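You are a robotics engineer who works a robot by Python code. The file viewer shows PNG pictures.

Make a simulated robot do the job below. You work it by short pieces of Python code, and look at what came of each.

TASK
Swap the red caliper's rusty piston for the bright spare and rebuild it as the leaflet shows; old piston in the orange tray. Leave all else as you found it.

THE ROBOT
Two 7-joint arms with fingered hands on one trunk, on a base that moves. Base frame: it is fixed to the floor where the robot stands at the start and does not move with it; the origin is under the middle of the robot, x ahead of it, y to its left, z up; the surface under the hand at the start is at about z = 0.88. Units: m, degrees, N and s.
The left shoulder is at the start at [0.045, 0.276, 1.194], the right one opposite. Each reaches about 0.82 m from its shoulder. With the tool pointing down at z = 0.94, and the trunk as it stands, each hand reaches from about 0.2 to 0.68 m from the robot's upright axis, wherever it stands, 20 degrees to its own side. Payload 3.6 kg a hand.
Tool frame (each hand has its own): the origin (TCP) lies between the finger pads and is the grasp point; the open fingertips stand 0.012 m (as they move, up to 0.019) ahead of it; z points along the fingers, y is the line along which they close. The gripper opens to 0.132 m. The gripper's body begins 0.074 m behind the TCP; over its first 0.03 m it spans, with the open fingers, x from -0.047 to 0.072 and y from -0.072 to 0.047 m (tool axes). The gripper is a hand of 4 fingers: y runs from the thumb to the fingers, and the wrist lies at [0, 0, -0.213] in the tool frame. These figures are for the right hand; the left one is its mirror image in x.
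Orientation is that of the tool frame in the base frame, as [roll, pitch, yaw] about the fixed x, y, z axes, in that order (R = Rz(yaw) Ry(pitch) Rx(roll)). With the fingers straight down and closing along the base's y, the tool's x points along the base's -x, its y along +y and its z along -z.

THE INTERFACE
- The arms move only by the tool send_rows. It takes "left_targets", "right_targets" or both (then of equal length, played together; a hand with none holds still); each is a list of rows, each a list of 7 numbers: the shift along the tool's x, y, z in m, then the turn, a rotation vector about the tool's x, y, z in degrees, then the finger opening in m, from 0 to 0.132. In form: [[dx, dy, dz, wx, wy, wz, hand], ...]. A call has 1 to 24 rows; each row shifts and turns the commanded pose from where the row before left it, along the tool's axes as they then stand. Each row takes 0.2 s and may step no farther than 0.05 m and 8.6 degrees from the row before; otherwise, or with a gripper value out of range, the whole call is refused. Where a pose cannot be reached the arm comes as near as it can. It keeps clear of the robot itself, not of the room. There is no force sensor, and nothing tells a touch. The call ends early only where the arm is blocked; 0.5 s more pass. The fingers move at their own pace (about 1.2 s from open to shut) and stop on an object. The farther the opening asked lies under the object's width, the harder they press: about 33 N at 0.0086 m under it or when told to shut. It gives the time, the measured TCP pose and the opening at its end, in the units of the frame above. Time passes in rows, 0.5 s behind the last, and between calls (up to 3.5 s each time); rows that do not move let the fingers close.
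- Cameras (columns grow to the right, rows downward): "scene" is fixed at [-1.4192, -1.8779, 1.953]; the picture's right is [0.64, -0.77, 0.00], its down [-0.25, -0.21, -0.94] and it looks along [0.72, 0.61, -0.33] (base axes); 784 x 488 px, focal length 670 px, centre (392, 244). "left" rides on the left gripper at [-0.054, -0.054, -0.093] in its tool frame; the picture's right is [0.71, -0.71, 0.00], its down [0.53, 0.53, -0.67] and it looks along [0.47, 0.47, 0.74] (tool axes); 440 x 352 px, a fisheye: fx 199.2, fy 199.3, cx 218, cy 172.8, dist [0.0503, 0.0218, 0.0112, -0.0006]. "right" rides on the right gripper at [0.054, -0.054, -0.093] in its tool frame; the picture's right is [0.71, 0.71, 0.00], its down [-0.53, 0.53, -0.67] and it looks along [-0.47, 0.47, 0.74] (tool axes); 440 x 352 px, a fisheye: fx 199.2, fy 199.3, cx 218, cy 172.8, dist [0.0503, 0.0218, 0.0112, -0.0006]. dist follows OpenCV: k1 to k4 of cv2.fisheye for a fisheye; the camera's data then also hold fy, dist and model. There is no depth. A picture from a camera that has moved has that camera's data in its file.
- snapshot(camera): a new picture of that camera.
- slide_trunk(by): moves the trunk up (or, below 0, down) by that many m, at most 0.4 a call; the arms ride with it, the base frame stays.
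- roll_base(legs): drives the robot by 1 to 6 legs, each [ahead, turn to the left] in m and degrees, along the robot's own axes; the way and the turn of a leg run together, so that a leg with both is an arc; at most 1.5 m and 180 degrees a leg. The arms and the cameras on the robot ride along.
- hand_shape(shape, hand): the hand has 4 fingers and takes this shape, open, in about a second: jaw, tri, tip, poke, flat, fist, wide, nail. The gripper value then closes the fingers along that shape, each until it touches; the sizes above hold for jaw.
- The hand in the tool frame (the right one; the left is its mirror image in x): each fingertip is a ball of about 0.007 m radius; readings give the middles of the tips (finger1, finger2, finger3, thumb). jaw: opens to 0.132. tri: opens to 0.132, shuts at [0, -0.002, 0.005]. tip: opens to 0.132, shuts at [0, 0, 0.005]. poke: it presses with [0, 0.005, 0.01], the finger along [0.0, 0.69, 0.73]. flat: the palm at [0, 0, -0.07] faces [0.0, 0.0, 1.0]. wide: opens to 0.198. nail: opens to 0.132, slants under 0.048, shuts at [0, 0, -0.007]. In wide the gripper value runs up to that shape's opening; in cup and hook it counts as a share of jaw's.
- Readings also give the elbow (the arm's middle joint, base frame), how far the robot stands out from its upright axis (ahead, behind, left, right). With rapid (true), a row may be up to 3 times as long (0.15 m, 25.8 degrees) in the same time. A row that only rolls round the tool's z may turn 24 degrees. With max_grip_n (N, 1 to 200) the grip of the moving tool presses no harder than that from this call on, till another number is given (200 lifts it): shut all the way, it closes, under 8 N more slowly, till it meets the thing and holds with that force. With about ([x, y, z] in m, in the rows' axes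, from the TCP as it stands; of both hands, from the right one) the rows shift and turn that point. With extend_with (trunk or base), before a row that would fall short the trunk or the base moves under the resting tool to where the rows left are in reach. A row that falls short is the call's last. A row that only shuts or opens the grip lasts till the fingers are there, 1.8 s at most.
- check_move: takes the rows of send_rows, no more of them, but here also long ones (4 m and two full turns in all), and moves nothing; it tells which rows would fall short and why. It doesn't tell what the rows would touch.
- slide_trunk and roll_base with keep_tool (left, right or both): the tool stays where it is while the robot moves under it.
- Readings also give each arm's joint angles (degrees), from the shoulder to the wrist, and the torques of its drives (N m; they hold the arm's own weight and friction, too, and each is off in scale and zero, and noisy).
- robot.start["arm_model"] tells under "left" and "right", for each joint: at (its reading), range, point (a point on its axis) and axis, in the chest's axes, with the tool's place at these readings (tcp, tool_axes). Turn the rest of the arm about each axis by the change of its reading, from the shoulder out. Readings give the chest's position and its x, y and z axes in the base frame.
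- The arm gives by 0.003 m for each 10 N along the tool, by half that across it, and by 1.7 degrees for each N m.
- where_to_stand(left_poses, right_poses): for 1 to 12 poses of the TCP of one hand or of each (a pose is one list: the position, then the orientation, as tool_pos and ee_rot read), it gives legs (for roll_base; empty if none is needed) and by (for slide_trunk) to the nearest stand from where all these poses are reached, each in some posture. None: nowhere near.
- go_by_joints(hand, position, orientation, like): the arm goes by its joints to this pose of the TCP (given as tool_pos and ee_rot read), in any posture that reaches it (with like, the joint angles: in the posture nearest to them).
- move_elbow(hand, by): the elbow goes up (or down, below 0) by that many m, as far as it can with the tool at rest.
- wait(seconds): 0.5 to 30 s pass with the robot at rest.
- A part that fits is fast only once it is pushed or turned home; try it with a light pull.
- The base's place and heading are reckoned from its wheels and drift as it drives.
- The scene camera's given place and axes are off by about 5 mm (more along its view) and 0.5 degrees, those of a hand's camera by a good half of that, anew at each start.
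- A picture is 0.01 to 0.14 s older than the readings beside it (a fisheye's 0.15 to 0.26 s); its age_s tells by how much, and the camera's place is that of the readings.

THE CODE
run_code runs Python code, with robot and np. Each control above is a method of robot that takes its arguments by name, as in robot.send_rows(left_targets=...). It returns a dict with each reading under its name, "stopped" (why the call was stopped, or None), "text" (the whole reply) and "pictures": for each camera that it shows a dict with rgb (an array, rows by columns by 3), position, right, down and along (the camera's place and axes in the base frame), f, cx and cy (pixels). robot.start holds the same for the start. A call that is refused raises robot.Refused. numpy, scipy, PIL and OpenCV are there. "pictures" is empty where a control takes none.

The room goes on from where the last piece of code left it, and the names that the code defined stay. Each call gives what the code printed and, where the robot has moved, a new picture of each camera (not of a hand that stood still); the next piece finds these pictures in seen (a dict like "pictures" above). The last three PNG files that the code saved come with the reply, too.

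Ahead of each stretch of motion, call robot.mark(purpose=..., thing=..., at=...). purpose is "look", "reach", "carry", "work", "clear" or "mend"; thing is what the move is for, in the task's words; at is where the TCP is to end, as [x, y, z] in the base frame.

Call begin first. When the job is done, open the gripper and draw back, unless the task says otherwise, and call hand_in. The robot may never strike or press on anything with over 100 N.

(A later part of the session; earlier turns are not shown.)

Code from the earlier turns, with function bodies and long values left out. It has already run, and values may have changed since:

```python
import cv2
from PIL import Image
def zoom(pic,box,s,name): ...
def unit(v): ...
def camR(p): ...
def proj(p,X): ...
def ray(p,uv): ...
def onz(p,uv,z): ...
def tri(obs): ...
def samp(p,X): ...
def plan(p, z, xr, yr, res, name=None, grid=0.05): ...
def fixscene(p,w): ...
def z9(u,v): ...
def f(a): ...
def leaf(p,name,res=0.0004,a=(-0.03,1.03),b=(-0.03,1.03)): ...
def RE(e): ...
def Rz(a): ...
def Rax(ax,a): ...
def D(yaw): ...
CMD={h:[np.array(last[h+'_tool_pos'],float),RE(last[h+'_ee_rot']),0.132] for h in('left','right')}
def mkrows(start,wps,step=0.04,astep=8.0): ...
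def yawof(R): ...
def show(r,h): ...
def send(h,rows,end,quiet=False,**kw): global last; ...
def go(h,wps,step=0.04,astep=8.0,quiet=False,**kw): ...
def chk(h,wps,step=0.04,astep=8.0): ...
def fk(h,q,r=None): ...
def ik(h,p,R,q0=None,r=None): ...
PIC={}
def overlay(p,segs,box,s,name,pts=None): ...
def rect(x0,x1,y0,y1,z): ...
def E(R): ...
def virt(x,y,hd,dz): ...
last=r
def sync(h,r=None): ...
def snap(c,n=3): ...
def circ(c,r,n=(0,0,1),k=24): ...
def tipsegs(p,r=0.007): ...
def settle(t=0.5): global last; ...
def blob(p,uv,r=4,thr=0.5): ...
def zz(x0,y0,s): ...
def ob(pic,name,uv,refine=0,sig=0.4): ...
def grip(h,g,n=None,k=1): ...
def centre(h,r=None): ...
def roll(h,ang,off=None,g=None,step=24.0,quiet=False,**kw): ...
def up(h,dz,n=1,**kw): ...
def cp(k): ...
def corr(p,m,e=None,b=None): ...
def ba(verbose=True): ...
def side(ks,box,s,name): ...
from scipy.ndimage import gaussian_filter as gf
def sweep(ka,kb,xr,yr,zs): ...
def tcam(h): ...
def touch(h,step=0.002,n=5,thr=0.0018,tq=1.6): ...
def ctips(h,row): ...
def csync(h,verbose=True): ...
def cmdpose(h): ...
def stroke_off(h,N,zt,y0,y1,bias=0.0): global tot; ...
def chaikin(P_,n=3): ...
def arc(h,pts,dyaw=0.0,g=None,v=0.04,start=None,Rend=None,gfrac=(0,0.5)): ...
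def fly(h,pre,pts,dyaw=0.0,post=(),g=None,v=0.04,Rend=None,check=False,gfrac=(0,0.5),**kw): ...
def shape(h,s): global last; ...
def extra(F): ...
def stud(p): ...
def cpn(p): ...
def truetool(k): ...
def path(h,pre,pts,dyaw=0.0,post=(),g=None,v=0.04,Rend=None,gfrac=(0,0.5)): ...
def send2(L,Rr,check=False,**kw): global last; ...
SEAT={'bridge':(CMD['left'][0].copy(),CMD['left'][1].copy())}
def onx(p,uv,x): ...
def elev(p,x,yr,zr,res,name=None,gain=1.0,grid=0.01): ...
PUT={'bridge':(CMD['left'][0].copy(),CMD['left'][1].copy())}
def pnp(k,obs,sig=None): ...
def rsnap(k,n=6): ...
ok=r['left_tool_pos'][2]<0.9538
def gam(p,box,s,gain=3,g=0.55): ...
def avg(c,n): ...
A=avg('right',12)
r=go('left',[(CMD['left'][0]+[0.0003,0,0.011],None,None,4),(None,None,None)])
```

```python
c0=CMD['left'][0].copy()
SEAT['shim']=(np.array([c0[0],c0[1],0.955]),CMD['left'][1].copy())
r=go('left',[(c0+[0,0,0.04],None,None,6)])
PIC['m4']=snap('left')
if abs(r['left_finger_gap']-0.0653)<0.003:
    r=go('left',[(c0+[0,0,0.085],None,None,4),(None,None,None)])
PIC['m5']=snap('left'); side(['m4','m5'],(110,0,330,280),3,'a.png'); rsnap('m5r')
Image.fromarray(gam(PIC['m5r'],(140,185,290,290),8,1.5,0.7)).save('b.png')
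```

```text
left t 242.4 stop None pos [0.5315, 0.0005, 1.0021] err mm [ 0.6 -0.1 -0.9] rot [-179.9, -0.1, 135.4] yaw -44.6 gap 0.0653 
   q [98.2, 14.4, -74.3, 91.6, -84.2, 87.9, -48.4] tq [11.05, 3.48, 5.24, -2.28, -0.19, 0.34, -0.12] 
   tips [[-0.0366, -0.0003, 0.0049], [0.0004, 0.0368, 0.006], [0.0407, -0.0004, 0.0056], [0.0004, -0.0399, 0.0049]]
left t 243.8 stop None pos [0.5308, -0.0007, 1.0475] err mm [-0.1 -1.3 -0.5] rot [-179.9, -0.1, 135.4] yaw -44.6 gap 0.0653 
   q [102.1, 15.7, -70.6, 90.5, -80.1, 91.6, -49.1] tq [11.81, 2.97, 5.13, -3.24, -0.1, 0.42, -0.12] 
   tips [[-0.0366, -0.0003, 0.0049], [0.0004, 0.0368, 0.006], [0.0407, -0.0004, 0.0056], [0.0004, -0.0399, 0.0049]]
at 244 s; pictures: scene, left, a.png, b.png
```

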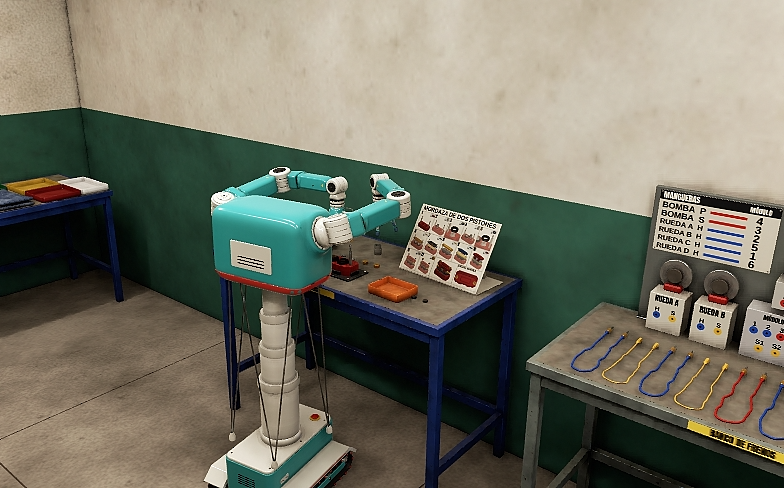

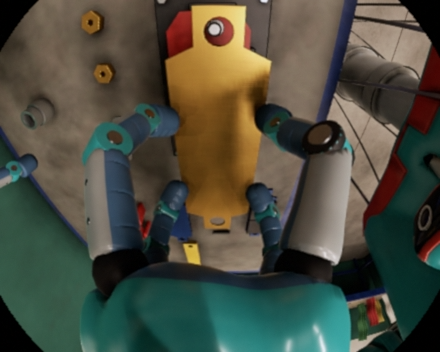

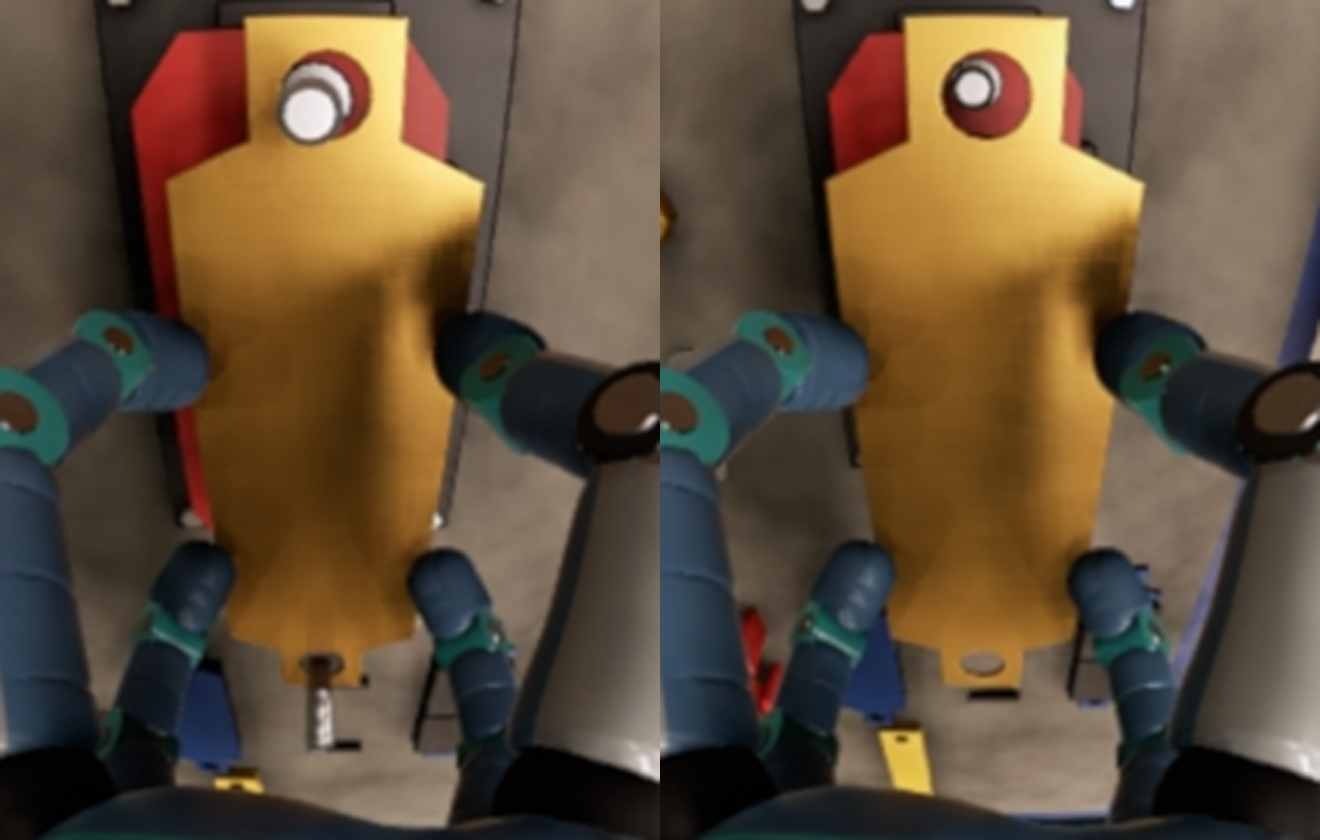

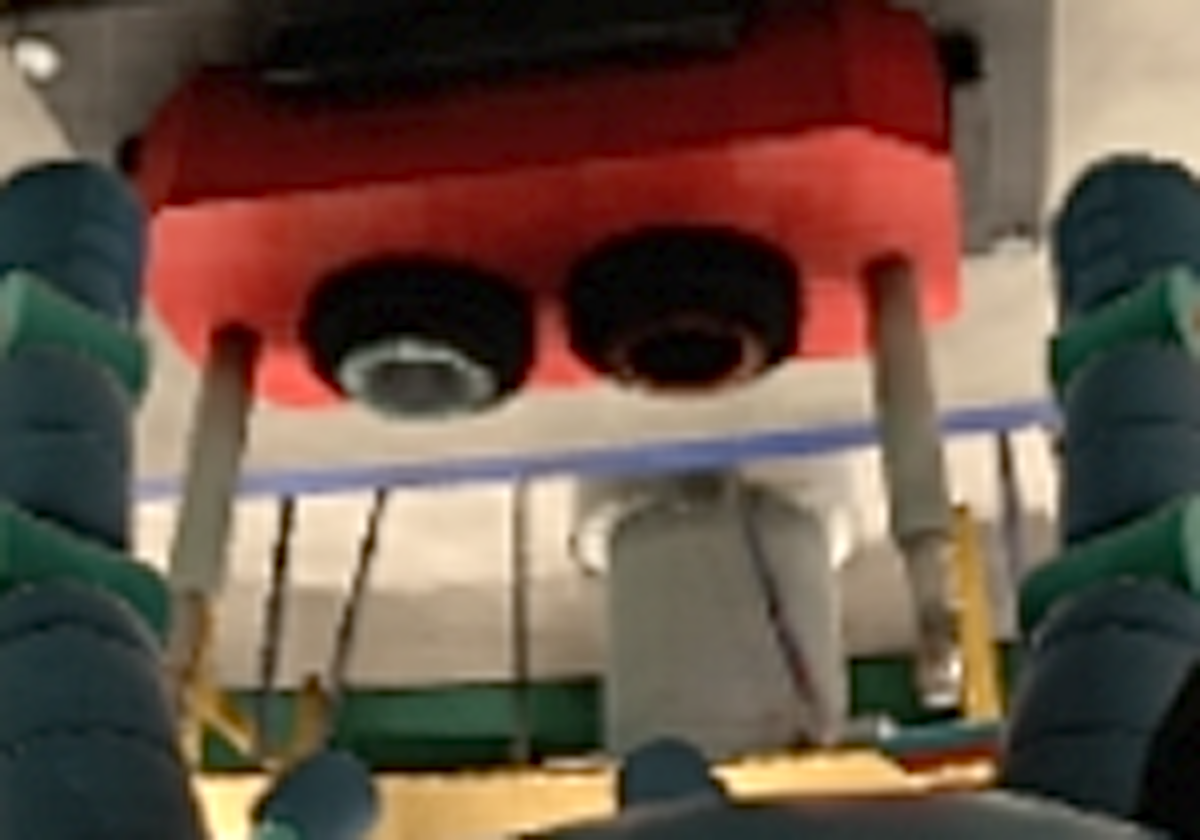

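```python
z=zz(140,185,8); C=cp('m5r')
print('pistons',onz(C,z(688,352),0.9465).round(4),onz(C,z(418,377),0.9465).round(4))
print('bars',[onz(cp('k5'),u,0.89).round(3) for u in((62,124),)],[onz(cp('i4'),u,0.89).round(3) for u in((337,106),(388,114))])
PR=np.array([0.5311,-0.0255])
RT=Rax([1,0,0],-4)@D(135); print('tool z',RT[:,2].round(3))
Lp=path('left',[],[[0.53,0.10,1.06],[0.522,0.29,1.03],[0.522,0.30,0.95],[0.522,0.30,0.912]],0,v=0.035)
Rp=path('right',[(None,None,None,4)],[[0.68,-0.04,1.065],[0.5311,-0.0255,1.07],[0.5311,-0.0255,0.99]],10,g=0.068,Rend=RT,post=[(None,None,None,2)],gfrac=(0,0.2),v=0.035)
Rp[0][0][6]=Rp[0][1][6]=Rp[0][2][6]=Rp[0][3][6]=0.068
for rw in Rp[0]: rw[6]=0.068
send2(Lp,Rp,check=True)
```

```text
pistons [ 0.5339 -0.0294  0.9465] [0.5335 0.0281 0.9465]
bars [array([0.537, 0.254, 0.89 ])] [array([0.543, 0.253, 0.89 ]), array([0.5  , 0.254, 0.89 ])]
tool z [ 0.    -0.07  -0.998]
17 every row is in reach
left fingertips at the last pose, as now bent (base frame): [[0.549, 0.274, 0.907], [0.549, 0.326, 0.907], [0.494, 0.329, 0.907], [0.495, 0.272, 0.907]]
right fingertips at the last pose, as now bent (base frame): [[0.583, -0.077, 0.989], [0.48, -0.077, 0.989], [0.48, 0.025, 0.981], [0.583, 0.025, 0.981]]
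at 244 s; pictures: scene
```

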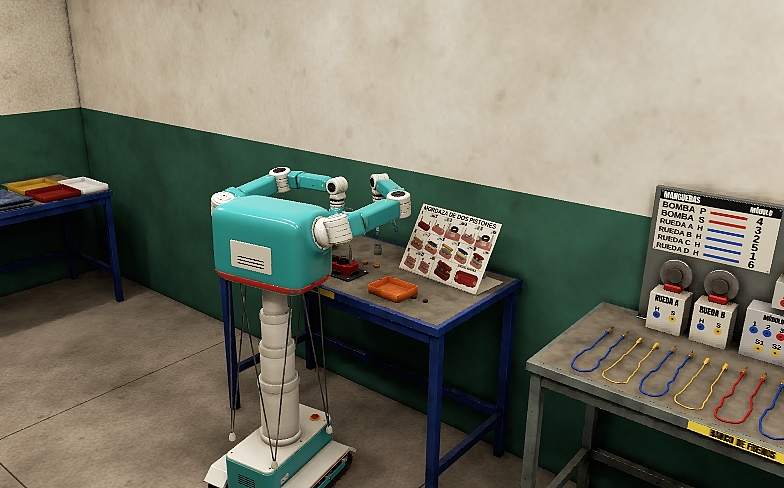

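```python
PR=np.array([0.5311,-0.0285])
RT=Rax([1,0,0],-5)@D(135)
Rp=path('right',[(None,None,0.068,5)],[[0.68,-0.04,1.065],[0.5311,-0.0265,1.07],[0.5311,-0.0275,0.99]],10,g=0.068,Rend=RT,post=[(None,None,None,2)],v=0.035)
for rw in Rp[0]: rw[6]=0.068
robot.mark(purpose='reach',thing="rusty piston's ring",at=[0.531,-0.0285,0.944])
r=send2(Lp,Rp)
PIC['n0']=p=snap('right',5); PIC['n0l']=snap('left')
Image.fromarray(gam(p,(110,20,330,220),5,1.3,0.7)).save('a.png'); side(['m5','n0l'],(110,0,330,280),3,'b.png')
```

```text
left t 247.9 stop None pos [0.5224, 0.2999, 0.9122] err mm [ 0.4 -0.1  0.2] rot [-179.9, -0.1, 135.4] yaw -44.6 gap 0.0652 
   q [70.3, 60.8, -74.0, 118.2, -97.2, 81.8, -73.1] tq [10.73, 3.59, 4.63, -1.44, -0.18, 0.32, -0.06] 
   tips [[-0.0366, -0.0003, 0.0049], [0.0004, 0.0368, 0.006], [0.0407, -0.0004, 0.0056], [0.0004, -0.0399, 0.0049]]
right t 247.9 stop None pos [0.5308, -0.0268, 0.9902] err mm [-0.3  0.7  0.2] rot [176.3, -3.3, -44.8] yaw 135.0 gap 0.0674 
   q [88.2, 39.8, -74.3, 117.6, -85.6, 91.7, 60.7] tq [13.53, 2.56, 4.19, 0.27, -0.02, 0.06, 0.0] 
   tips [[0.0409, 0.0003, 0.0056], [0.0, 0.0406, 0.0051], [-0.0415, 0.0006, 0.0048], [0.0001, -0.0407, 0.0059]]
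at 248 s; pictures: scene, right, left, a.png, b.png
```

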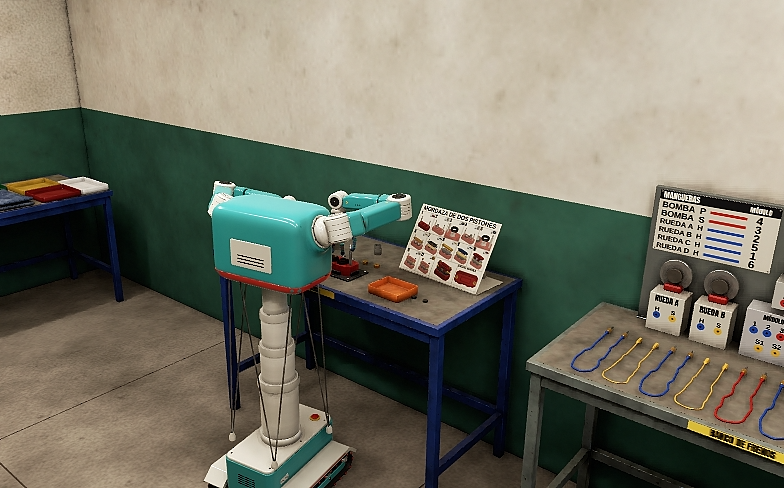

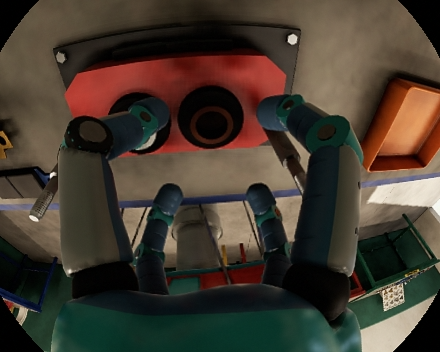

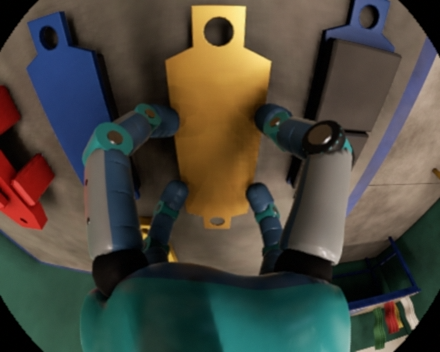

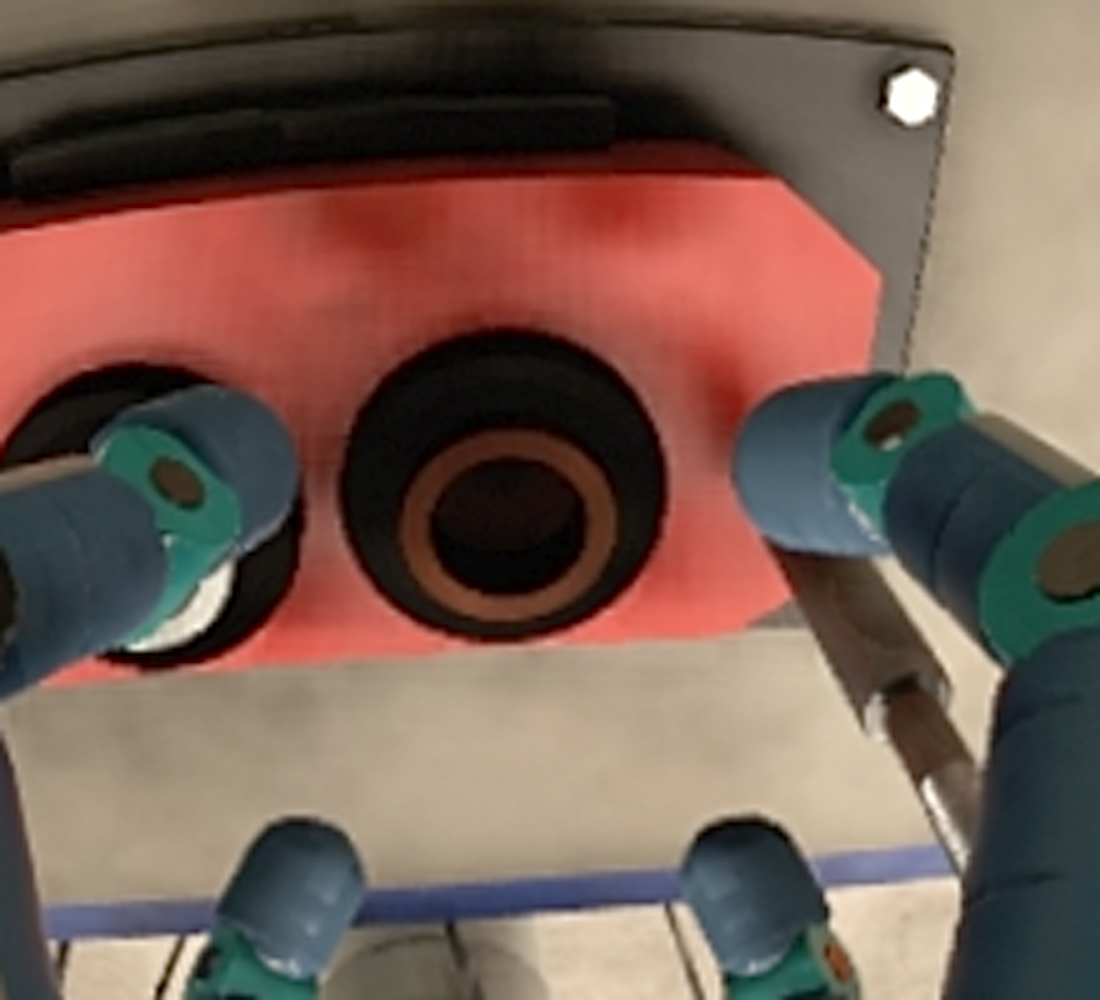

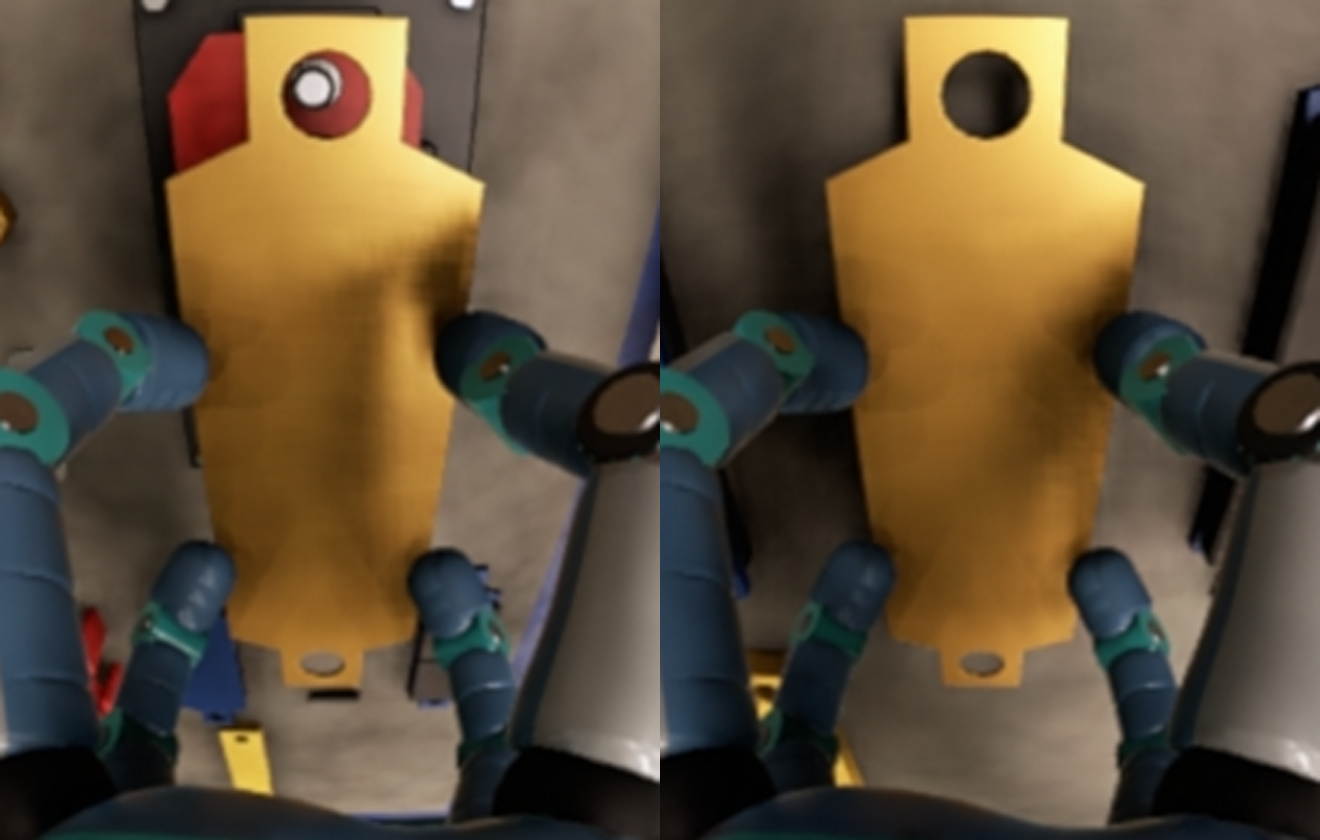

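```python
PIC['n0']=p=snap('right',8)
Image.fromarray(gam(p,(20,190,60,230),16,1.0,1.0)).save('b.png')
pnp('n0',[('bBR',blob(p,(292,39),5),0.3),('bBL',blob(p,(61,57),4),0.4),('sL',(34,217.5),1.5)])
C=cp('n0'); z=zz(110,20,5)
def fitcirc(C,uvs,zq):
    X=np.array([onz(C,u,zq)[:2] for u in uvs]); A=np.c_[2*X,np.ones(len(X))]; s=np.linalg.lstsq(A,(X**2).sum(1),rcond=None)[0]
    return s[:2].round(4),round(float(np.sqrt(s[2]+s[0]**2+s[1]**2)),4)
def edgepts(p,c,r0,r1,sign,ch=None,angs=range(0,360,10),sm=0.0):
    g=p['rgb'].astype(np.float32); g=g.mean(2) if ch is None else g@np.array(ch,np.float32); out=[]
    for a in angs:
        rs=np.arange(r0,r1,0.1); U=(c[0]+rs*np.cos(np.radians(a))).astype(np.float32); V=(c[1]+rs*np.sin(np.radians(a))).astype(np.float32)
        v=cv2.remap(g,U[None],V[None],cv2.INTER_CUBIC)[0]; d=sign*np.gradient(gf(v,4)); i=np.argmax(d); out.append((U[i],V[i]))
    return out
eo=edgepts(p,z(508,526),17,25,-1,[1,0,0]); ei=edgepts(p,z(508,526),11,18,1,[1,0,0]); eb=edgepts(p,z(504,485),27,38,1,[1,0,0])
for q in(0.944,0.946,0.948): print(q,'rim outer',fitcirc(C,eo,q),'inner',fitcirc(C,ei,q))
for q in(0.932,0.935,0.938): print(q,'boot',fitcirc(C,eb,q))
for q in(0.928,0.930,0.932): print(q,'body back edge',onz(C,z(500,178),q).round(4),'front',onz(C,z(560,651),q).round(4),'corner',onz(C,z(781,180),q).round(4),onz(C,z(881,277),q).round(4))
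Image.fromarray(gam(p,(170,75,255,160),12,4,0.6)).save('a.png')
```

```text
n0 true tool [ 0.5304 -0.0264  0.9895] yaw 134.80 z [-0.0019 -0.0861 -0.9963] cmd [ 0.5311 -0.0275  0.99  ] res [ 0.  -0.1 -0.4 -0.1  0.2 -0.3]
0.944 rim outer (array([ 0.53  , -0.0284]), 0.0162) inner (array([ 0.5301, -0.0283]), 0.0121)
0.946 rim outer (array([ 0.5311, -0.0282]), 0.0159) inner (array([ 0.5312, -0.0282]), 0.0119)
0.948 rim outer (array([ 0.5322, -0.0281]), 0.0157) inner (array([ 0.5323, -0.0281]), 0.0117)
0.932 boot (array([ 0.5292, -0.0284]), 0.0277)
0.935 boot (array([ 0.5307, -0.0282]), 0.0271)
0.938 boot (array([ 0.5322, -0.0281]), 0.0265)
0.928 body back edge [ 0.5789 -0.029   0.928 ] front [ 0.4956 -0.0381  0.928 ] corner [ 0.5791 -0.0698  0.928 ] [ 0.565  -0.0877  0.928 ]
0.93 body back edge [ 0.5792 -0.0289  0.93  ] front [ 0.497  -0.0378  0.93  ] corner [ 0.5794 -0.0692  0.93  ] [ 0.5655 -0.0868  0.93  ]
0.932 body back edge [ 0.5795 -0.0288  0.932 ] front [ 0.4984 -0.0376  0.932 ] corner [ 0.5797 -0.0685  0.932 ] [ 0.566  -0.0859  0.932 ]
at 248 s; pictures: b.png, a.png
```

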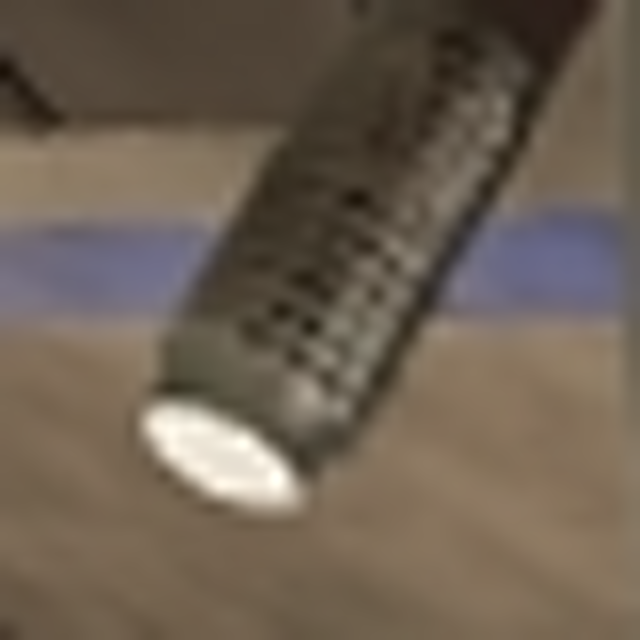

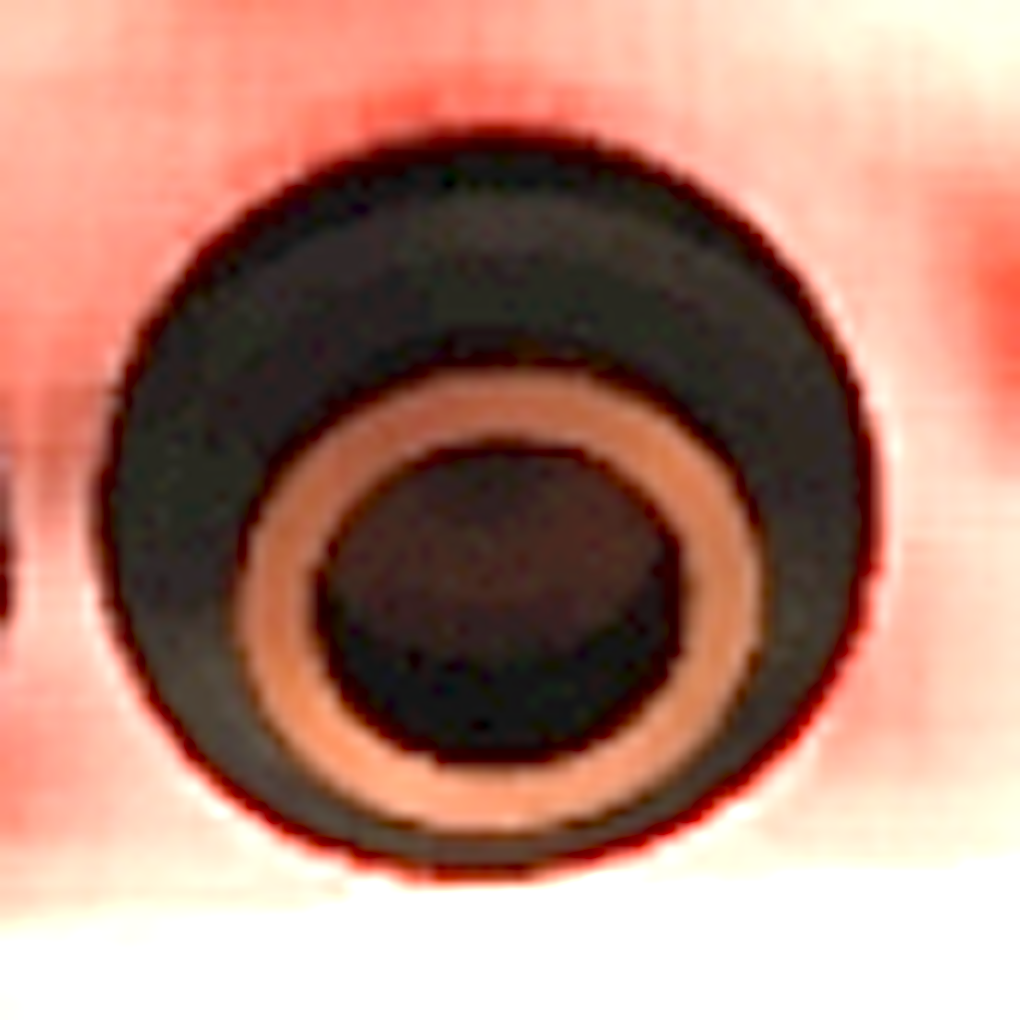

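```python
RT=Rax([1,0,0],-2.5)@D(135)
r=go('right',[([0.5317,-0.0261,0.96],RT,None,2),([0.5317,-0.0261,0.949],None,None,2),([0.5317,-0.0261,0.9445],None,None,2)])
t=touch('right',0.0015,2,thr=0.0012,tq=1.2)
PIC['n1']=p=snap('right',5); print(last['right_fingertips'])
Image.fromarray(gam(p,(110,40,330,260),5,2,0.7)).save('a.png')
```

```text
right t 249.4 stop None pos [0.5319, -0.0261, 0.9434] err mm [ 0.2  0.  -1.1] rot [178.1, -2.0, -45.0] yaw 134.9 gap 0.0674 
   q [83.1, 39.4, -77.7, 118.3, -93.1, 87.2, 60.6] tq [13.13, 1.79, 3.88, 0.73, -0.06, -0.03, 0.0] 
   tips [[0.0409, 0.0003, 0.0056], [0.0, 0.0406, 0.0051], [-0.0415, 0.0006, 0.0048], [0.0001, -0.0407, 0.0059]]
cmd 0.9430 [0.533, -0.0263, 0.943] de 1.1 dtq [-0.4  0.2 -0.1 -0.8  0.   0.1 -0. ]
cmd 0.9415 [0.5325, -0.0248, 0.943] de 2.6 dtq [-1.3  0.8 -0.8 -0.2 -0.   0.1 -0. ]
[[0.0409, 0.0003, 0.0056], [0.0, 0.0406, 0.0051], [-0.0415, 0.0006, 0.0048], [-0.0005, -0.0413, 0.0052]]
at 251 s; pictures: scene, right, a.png
```

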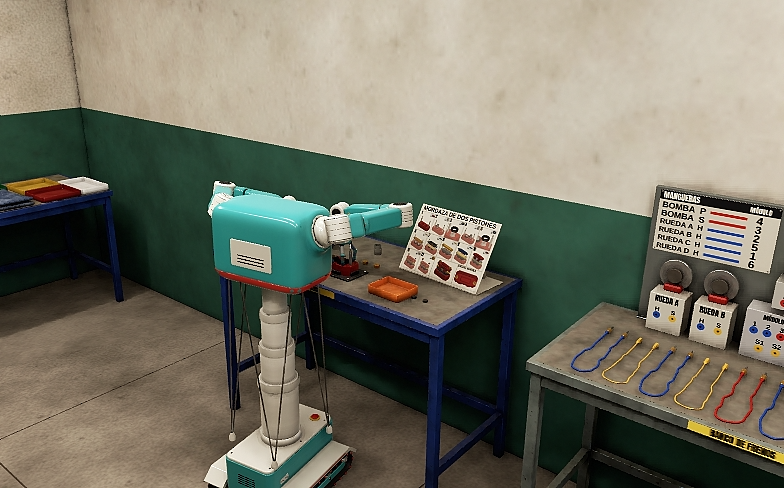

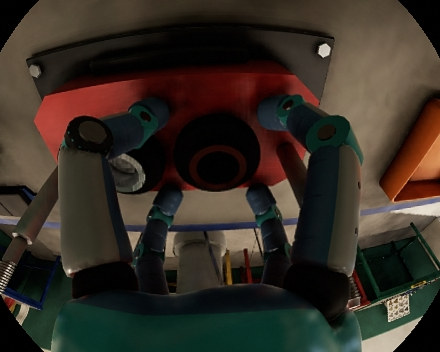

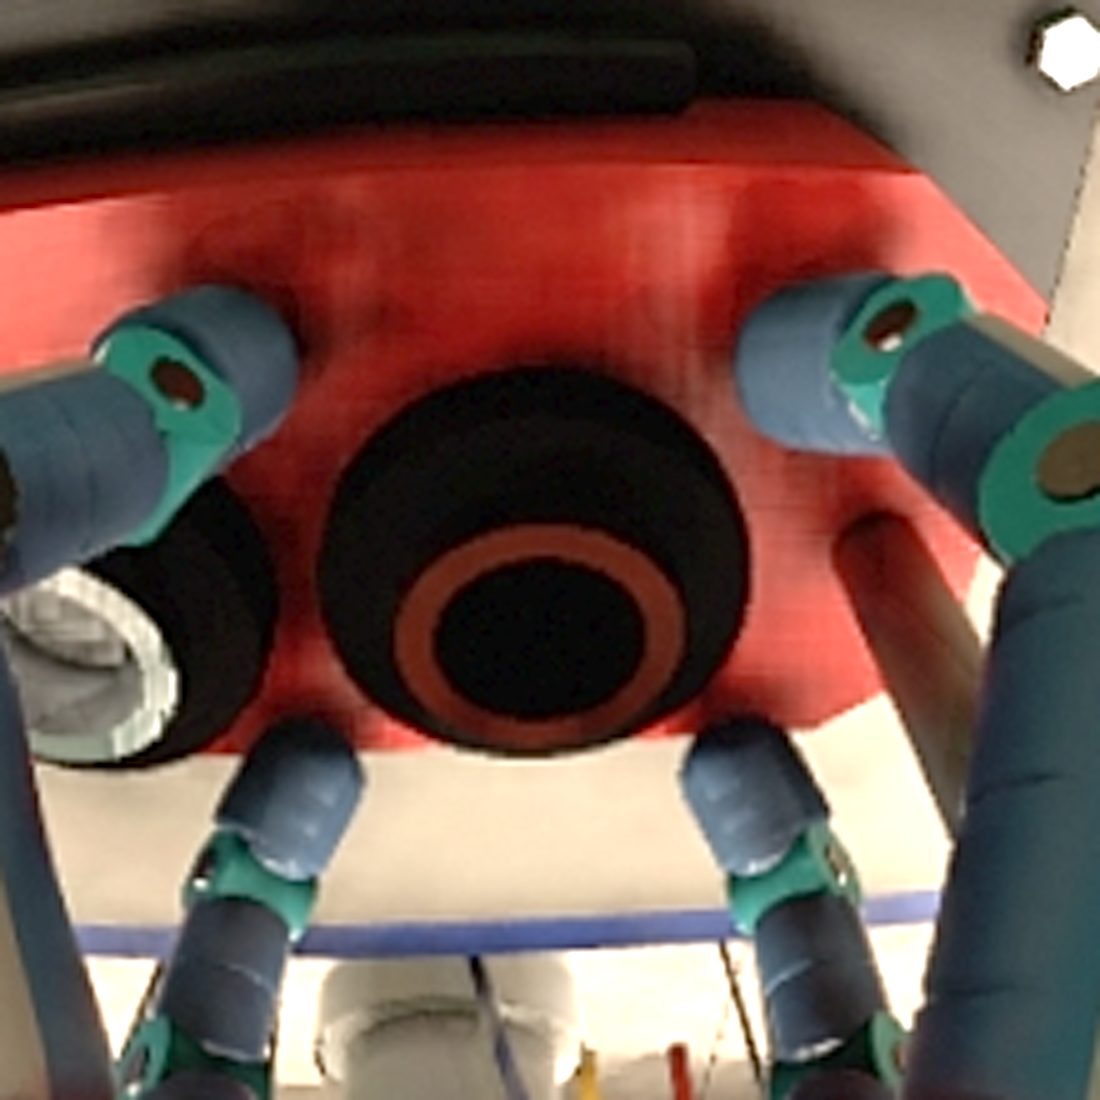

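```python
go('right',[(CMD['right'][0]+[0,0,0.001],None,None)],quiet=True)
r=grip('right',0.0,20,2)
SEAT['ring']=(CMD['right'][0].copy(),CMD['right'][1].copy())
PIC['n2']=snap('right',5)
robot.mark(purpose='work',thing='ring',at=[0.531,-0.025,0.97])
r=go('right',[(CMD['right'][0]+[0,0,0.005],None,None,3),(None,None,None)])
PIC['n3']=snap('right',5)
Image.fromarray(np.hstack([gam(PIC[k],(140,80,290,230),4.5,2,0.7) for k in('n2','n3')])).save('a.png')
```

```text
right t 252.6 stop None pos [0.5329, -0.0253, 0.9428] err mm [1.2 0.8 0.3] rot [178.1, -1.7, -45.0] yaw 134.9 gap 0.0439 
   q [82.8, 39.5, -77.8, 118.4, -93.4, 87.0, 60.5] tq [13.4, 2.0, 4.25, 0.36, -0.07, 0.0, -0.07] 
   tips [[0.0298, 0.0004, 0.0049], [0.0, 0.0312, 0.0045], [-0.0288, -0.0004, 0.0048], [-0.0002, -0.0282, 0.0051]]
right t 253.6 stop None pos [0.5313, -0.0264, 0.9465] err mm [-0.4 -0.3 -1. ] rot [178.1, -1.7, -45.0] yaw 134.9 gap 0.0441 
   q [83.3, 39.8, -77.3, 118.8, -92.6, 87.3, 60.8] tq [13.21, 1.82, 4.63, 0.5, 0.08, 0.09, 0.01] 
   tips [[0.0298, 0.0004, 0.0049], [0.0, 0.0312, 0.0045], [-0.0288, -0.0004, 0.0048], [-0.0003, -0.0268, 0.0049]]
at 254 s; pictures: scene, right, a.png
```

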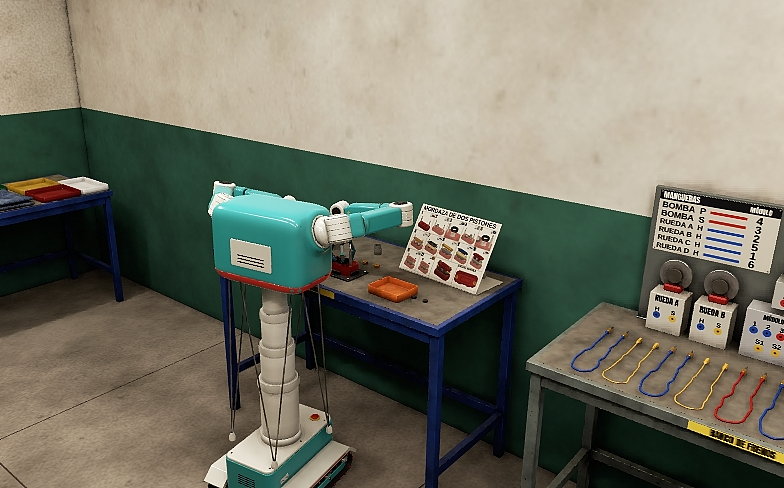

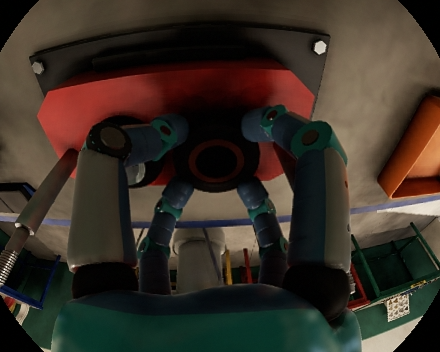

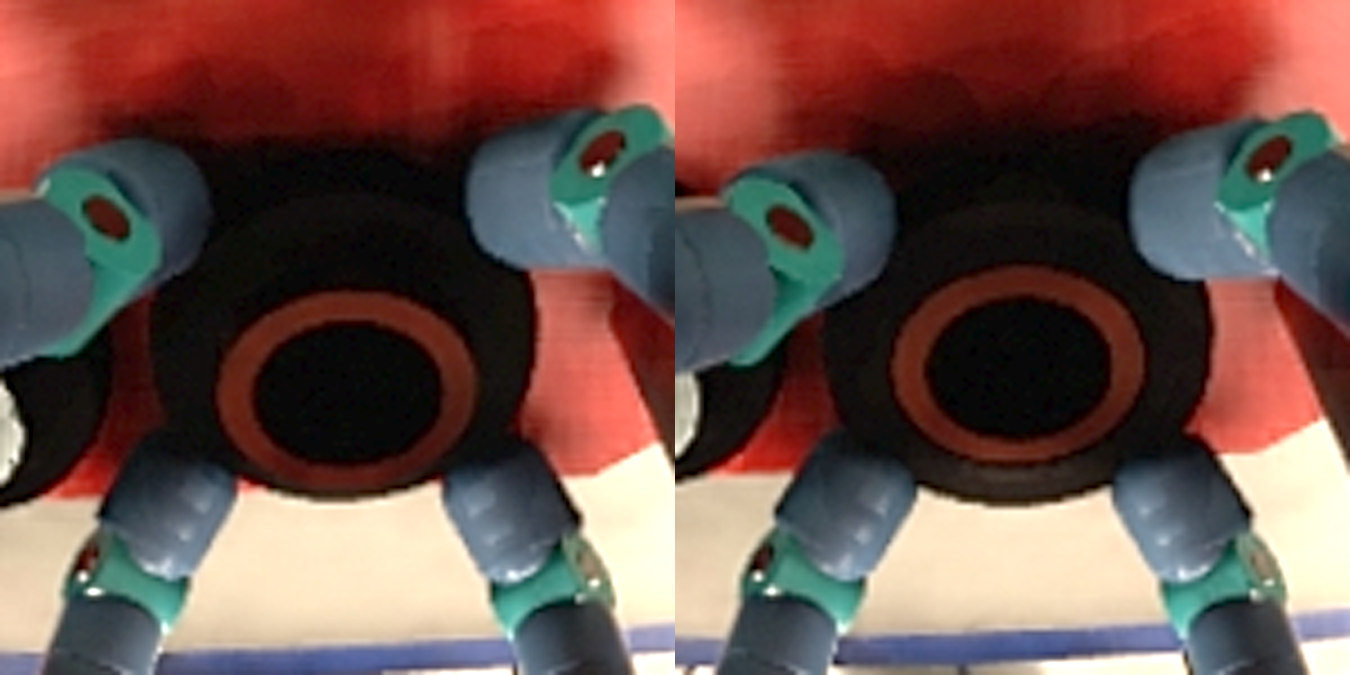

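```python
robot.mark(purpose='carry',thing='ring',at=[0.645,-0.17,0.894])
c0=CMD['right'][0].copy()
r=go('right',[(c0+[0,0,0.015],None,None,3),(c0+[0,0,0.04],None,None,2)])
PIC['n4']=snap('right',5)
if r['right_finger_gap']>0.038:
    r=fly('right',[],[[0.532,-0.026,1.075],[0.63,-0.13,1.06],[0.645,-0.17,0.97],[0.645,-0.17,0.91]],0,post=[([0.645,-0.17,0.898],None,None,2)],v=0.04)
    t=touch('right',0.002,4,thr=0.0016,tq=1.3)
PIC['n5']=snap('right',5)
Image.fromarray(np.hstack([gam(PIC[k],(140,60,290,230),4.5,2,0.7) for k in('n4','n5')])).save('a.png')
```

```text
right t 255.0 stop None pos [0.5306, -0.0247, 0.9892] err mm [-1.1  1.4  1.7] rot [178.1, -1.8, -45.0] yaw 134.9 gap 0.0441 
   q [87.0, 41.1, -73.5, 119.1, -86.9, 90.2, 60.7] tq [13.36, 1.83, 4.47, 0.06, 0.02, 0.09, -0.1] 
   tips [[0.0298, 0.0004, 0.0049], [0.0, 0.0312, 0.0045], [-0.0288, -0.0004, 0.0048], [-0.0003, -0.0268, 0.0049]]
right t 258.4 stop None pos [0.6439, -0.1702, 0.8979] err mm [-1.1 -0.2 -0.1] rot [178.1, -1.7, -45.0] yaw 134.9 gap 0.0441 
   q [69.4, 60.5, -74.7, 109.1, -97.8, 82.2, 28.5] tq [13.31, 4.25, 4.47, 1.3, -0.02, 0.07, -0.04] 
   tips [[0.0298, 0.0004, 0.0049], [0.0, 0.0312, 0.0045], [-0.0288, -0.0004, 0.0048], [-0.0003, -0.0268, 0.0049]]
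cmd 0.8960 [0.6459, -0.1709, 0.8963] de 0.4 dtq [-0.3 -0.8  0.1 -0.5  0.  -0.1 -0. ]
cmd 0.8940 [0.6437, -0.1713, 0.894] de 0.1 dtq [-0.5 -0.3 -0.4 -0.5  0.  -0.   0. ]
cmd 0.8920 [0.6446, -0.1701, 0.8926] de 0.7 dtq [-2.1 -0.7 -1.  -0.3  0.1 -0.1  0.1]
at 261 s; pictures: scene, right, a.png
```

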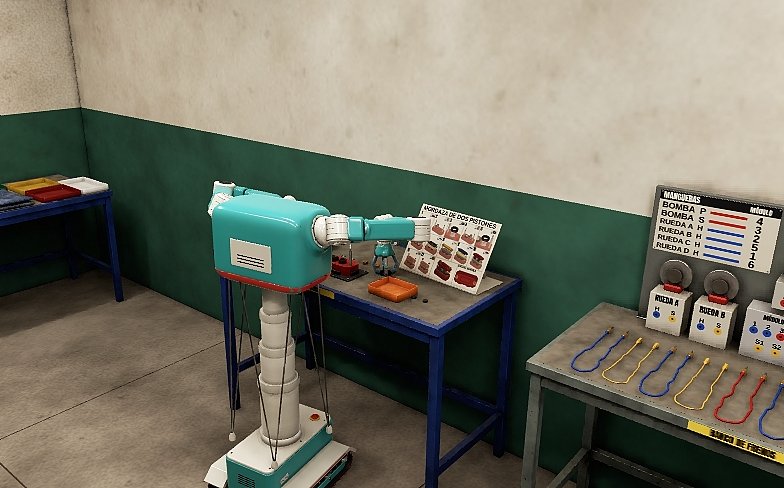

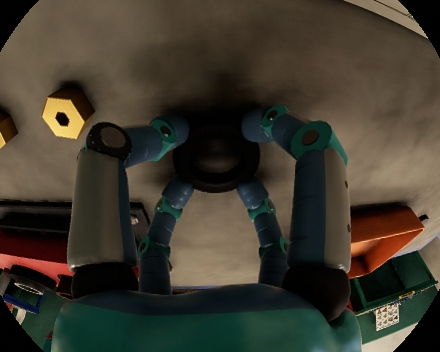

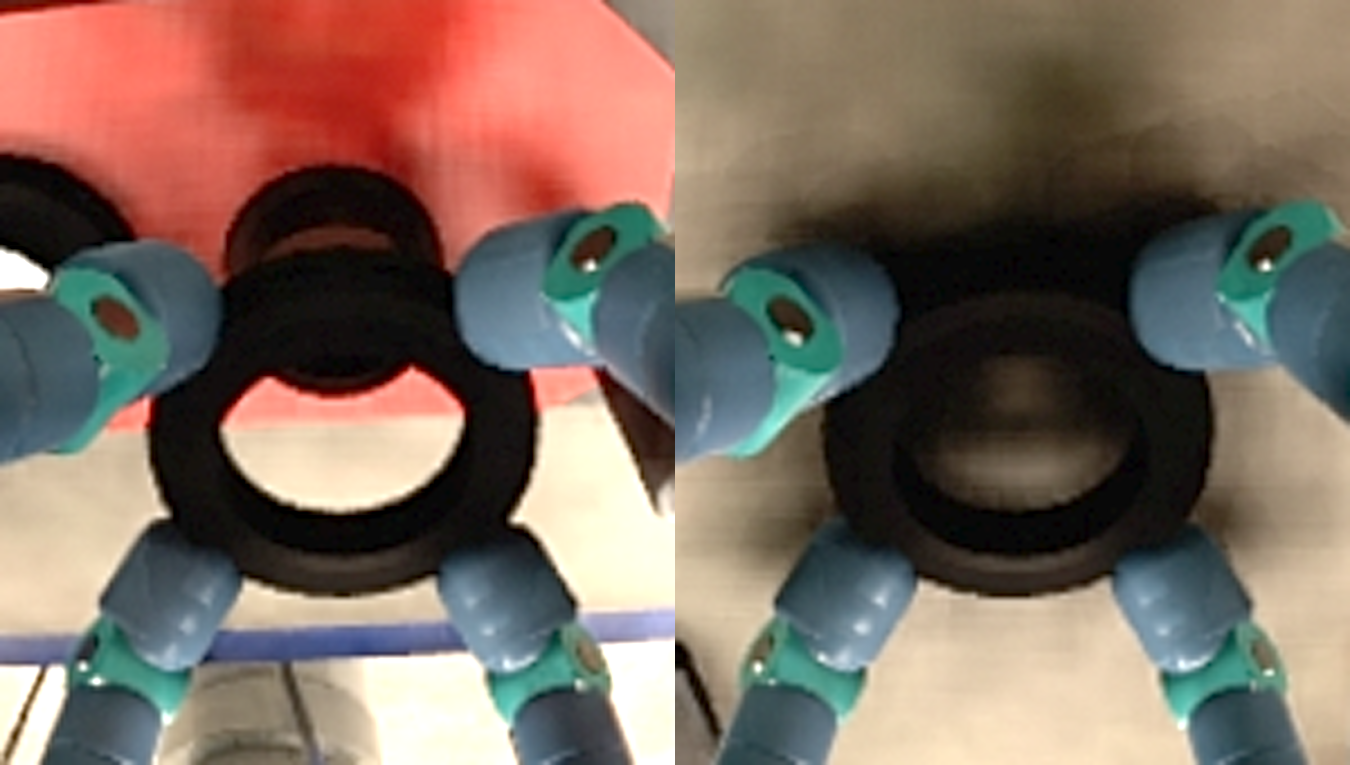

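```python
go('right',[(CMD['right'][0]+[0,0,0.001],None,None)],quiet=True)
PUT['ring']=(CMD['right'][0].copy(),CMD['right'][1].copy())
robot.mark(purpose='clear',thing='ring',at=[0.645,-0.17,0.93])
r=grip('right',0.066,None,1)
c0=CMD['right'][0].copy()
r=go('right',[(c0+[0,0,0.03],None,None,2)],quiet=True)
PIC['n6']=snap('right',4)
robot.mark(purpose='reach',thing='rusty piston',at=[0.531,-0.026,0.945])
r=fly('right',[],[[0.64,-0.16,1.04],[0.57,-0.06,1.075],[0.5315,-0.0262,1.06],[0.5315,-0.0262,0.975]],0,g=0.054,post=[(None,None,None,2)],gfrac=(0,0.3))
PIC['o0']=p=snap('right',6)
Image.fromarray(gam(p,(130,50,310,220),6,1.6,0.7)).save('a.png'); Image.fromarray(gam(PIC['n6'],(130,50,310,220),5,1.6,0.7)).save('b.png')
```

```text
right t 262.7 stop None pos [0.644, -0.1679, 0.8936] err mm [-1.   2.1  0.6] rot [178.0, -1.6, -45.0] yaw 134.9 gap 0.0678 
   q [69.0, 60.1, -74.9, 108.8, -98.1, 81.8, 28.4] tq [12.0, 3.41, 3.95, 0.7, -0.23, 0.14, -0.12] 
   tips [[0.0394, 0.0003, 0.0049], [-0.0002, 0.0382, 0.0056], [-0.0411, 0.0005, 0.0048], [0.0006, -0.0394, 0.0045]]
right t 266.6 stop None pos [0.5324, -0.0253, 0.9745] err mm [ 0.9  0.9 -0.5] rot [178.2, -1.9, -45.1] yaw 134.8 gap 0.0541 
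   q [85.3, 40.5, -74.2, 118.7, -89.0, 89.8, 60.4] tq [13.43, 2.59, 4.52, 0.55, -0.06, 0.03, -0.06] 
   tips [[0.0337, -0.0006, 0.005], [0.0003, 0.0331, 0.005], [-0.0335, 0.0008, 0.0054], [-0.0004, -0.0343, 0.0046]]
at 267 s; pictures: scene, right, a.png, b.png
```

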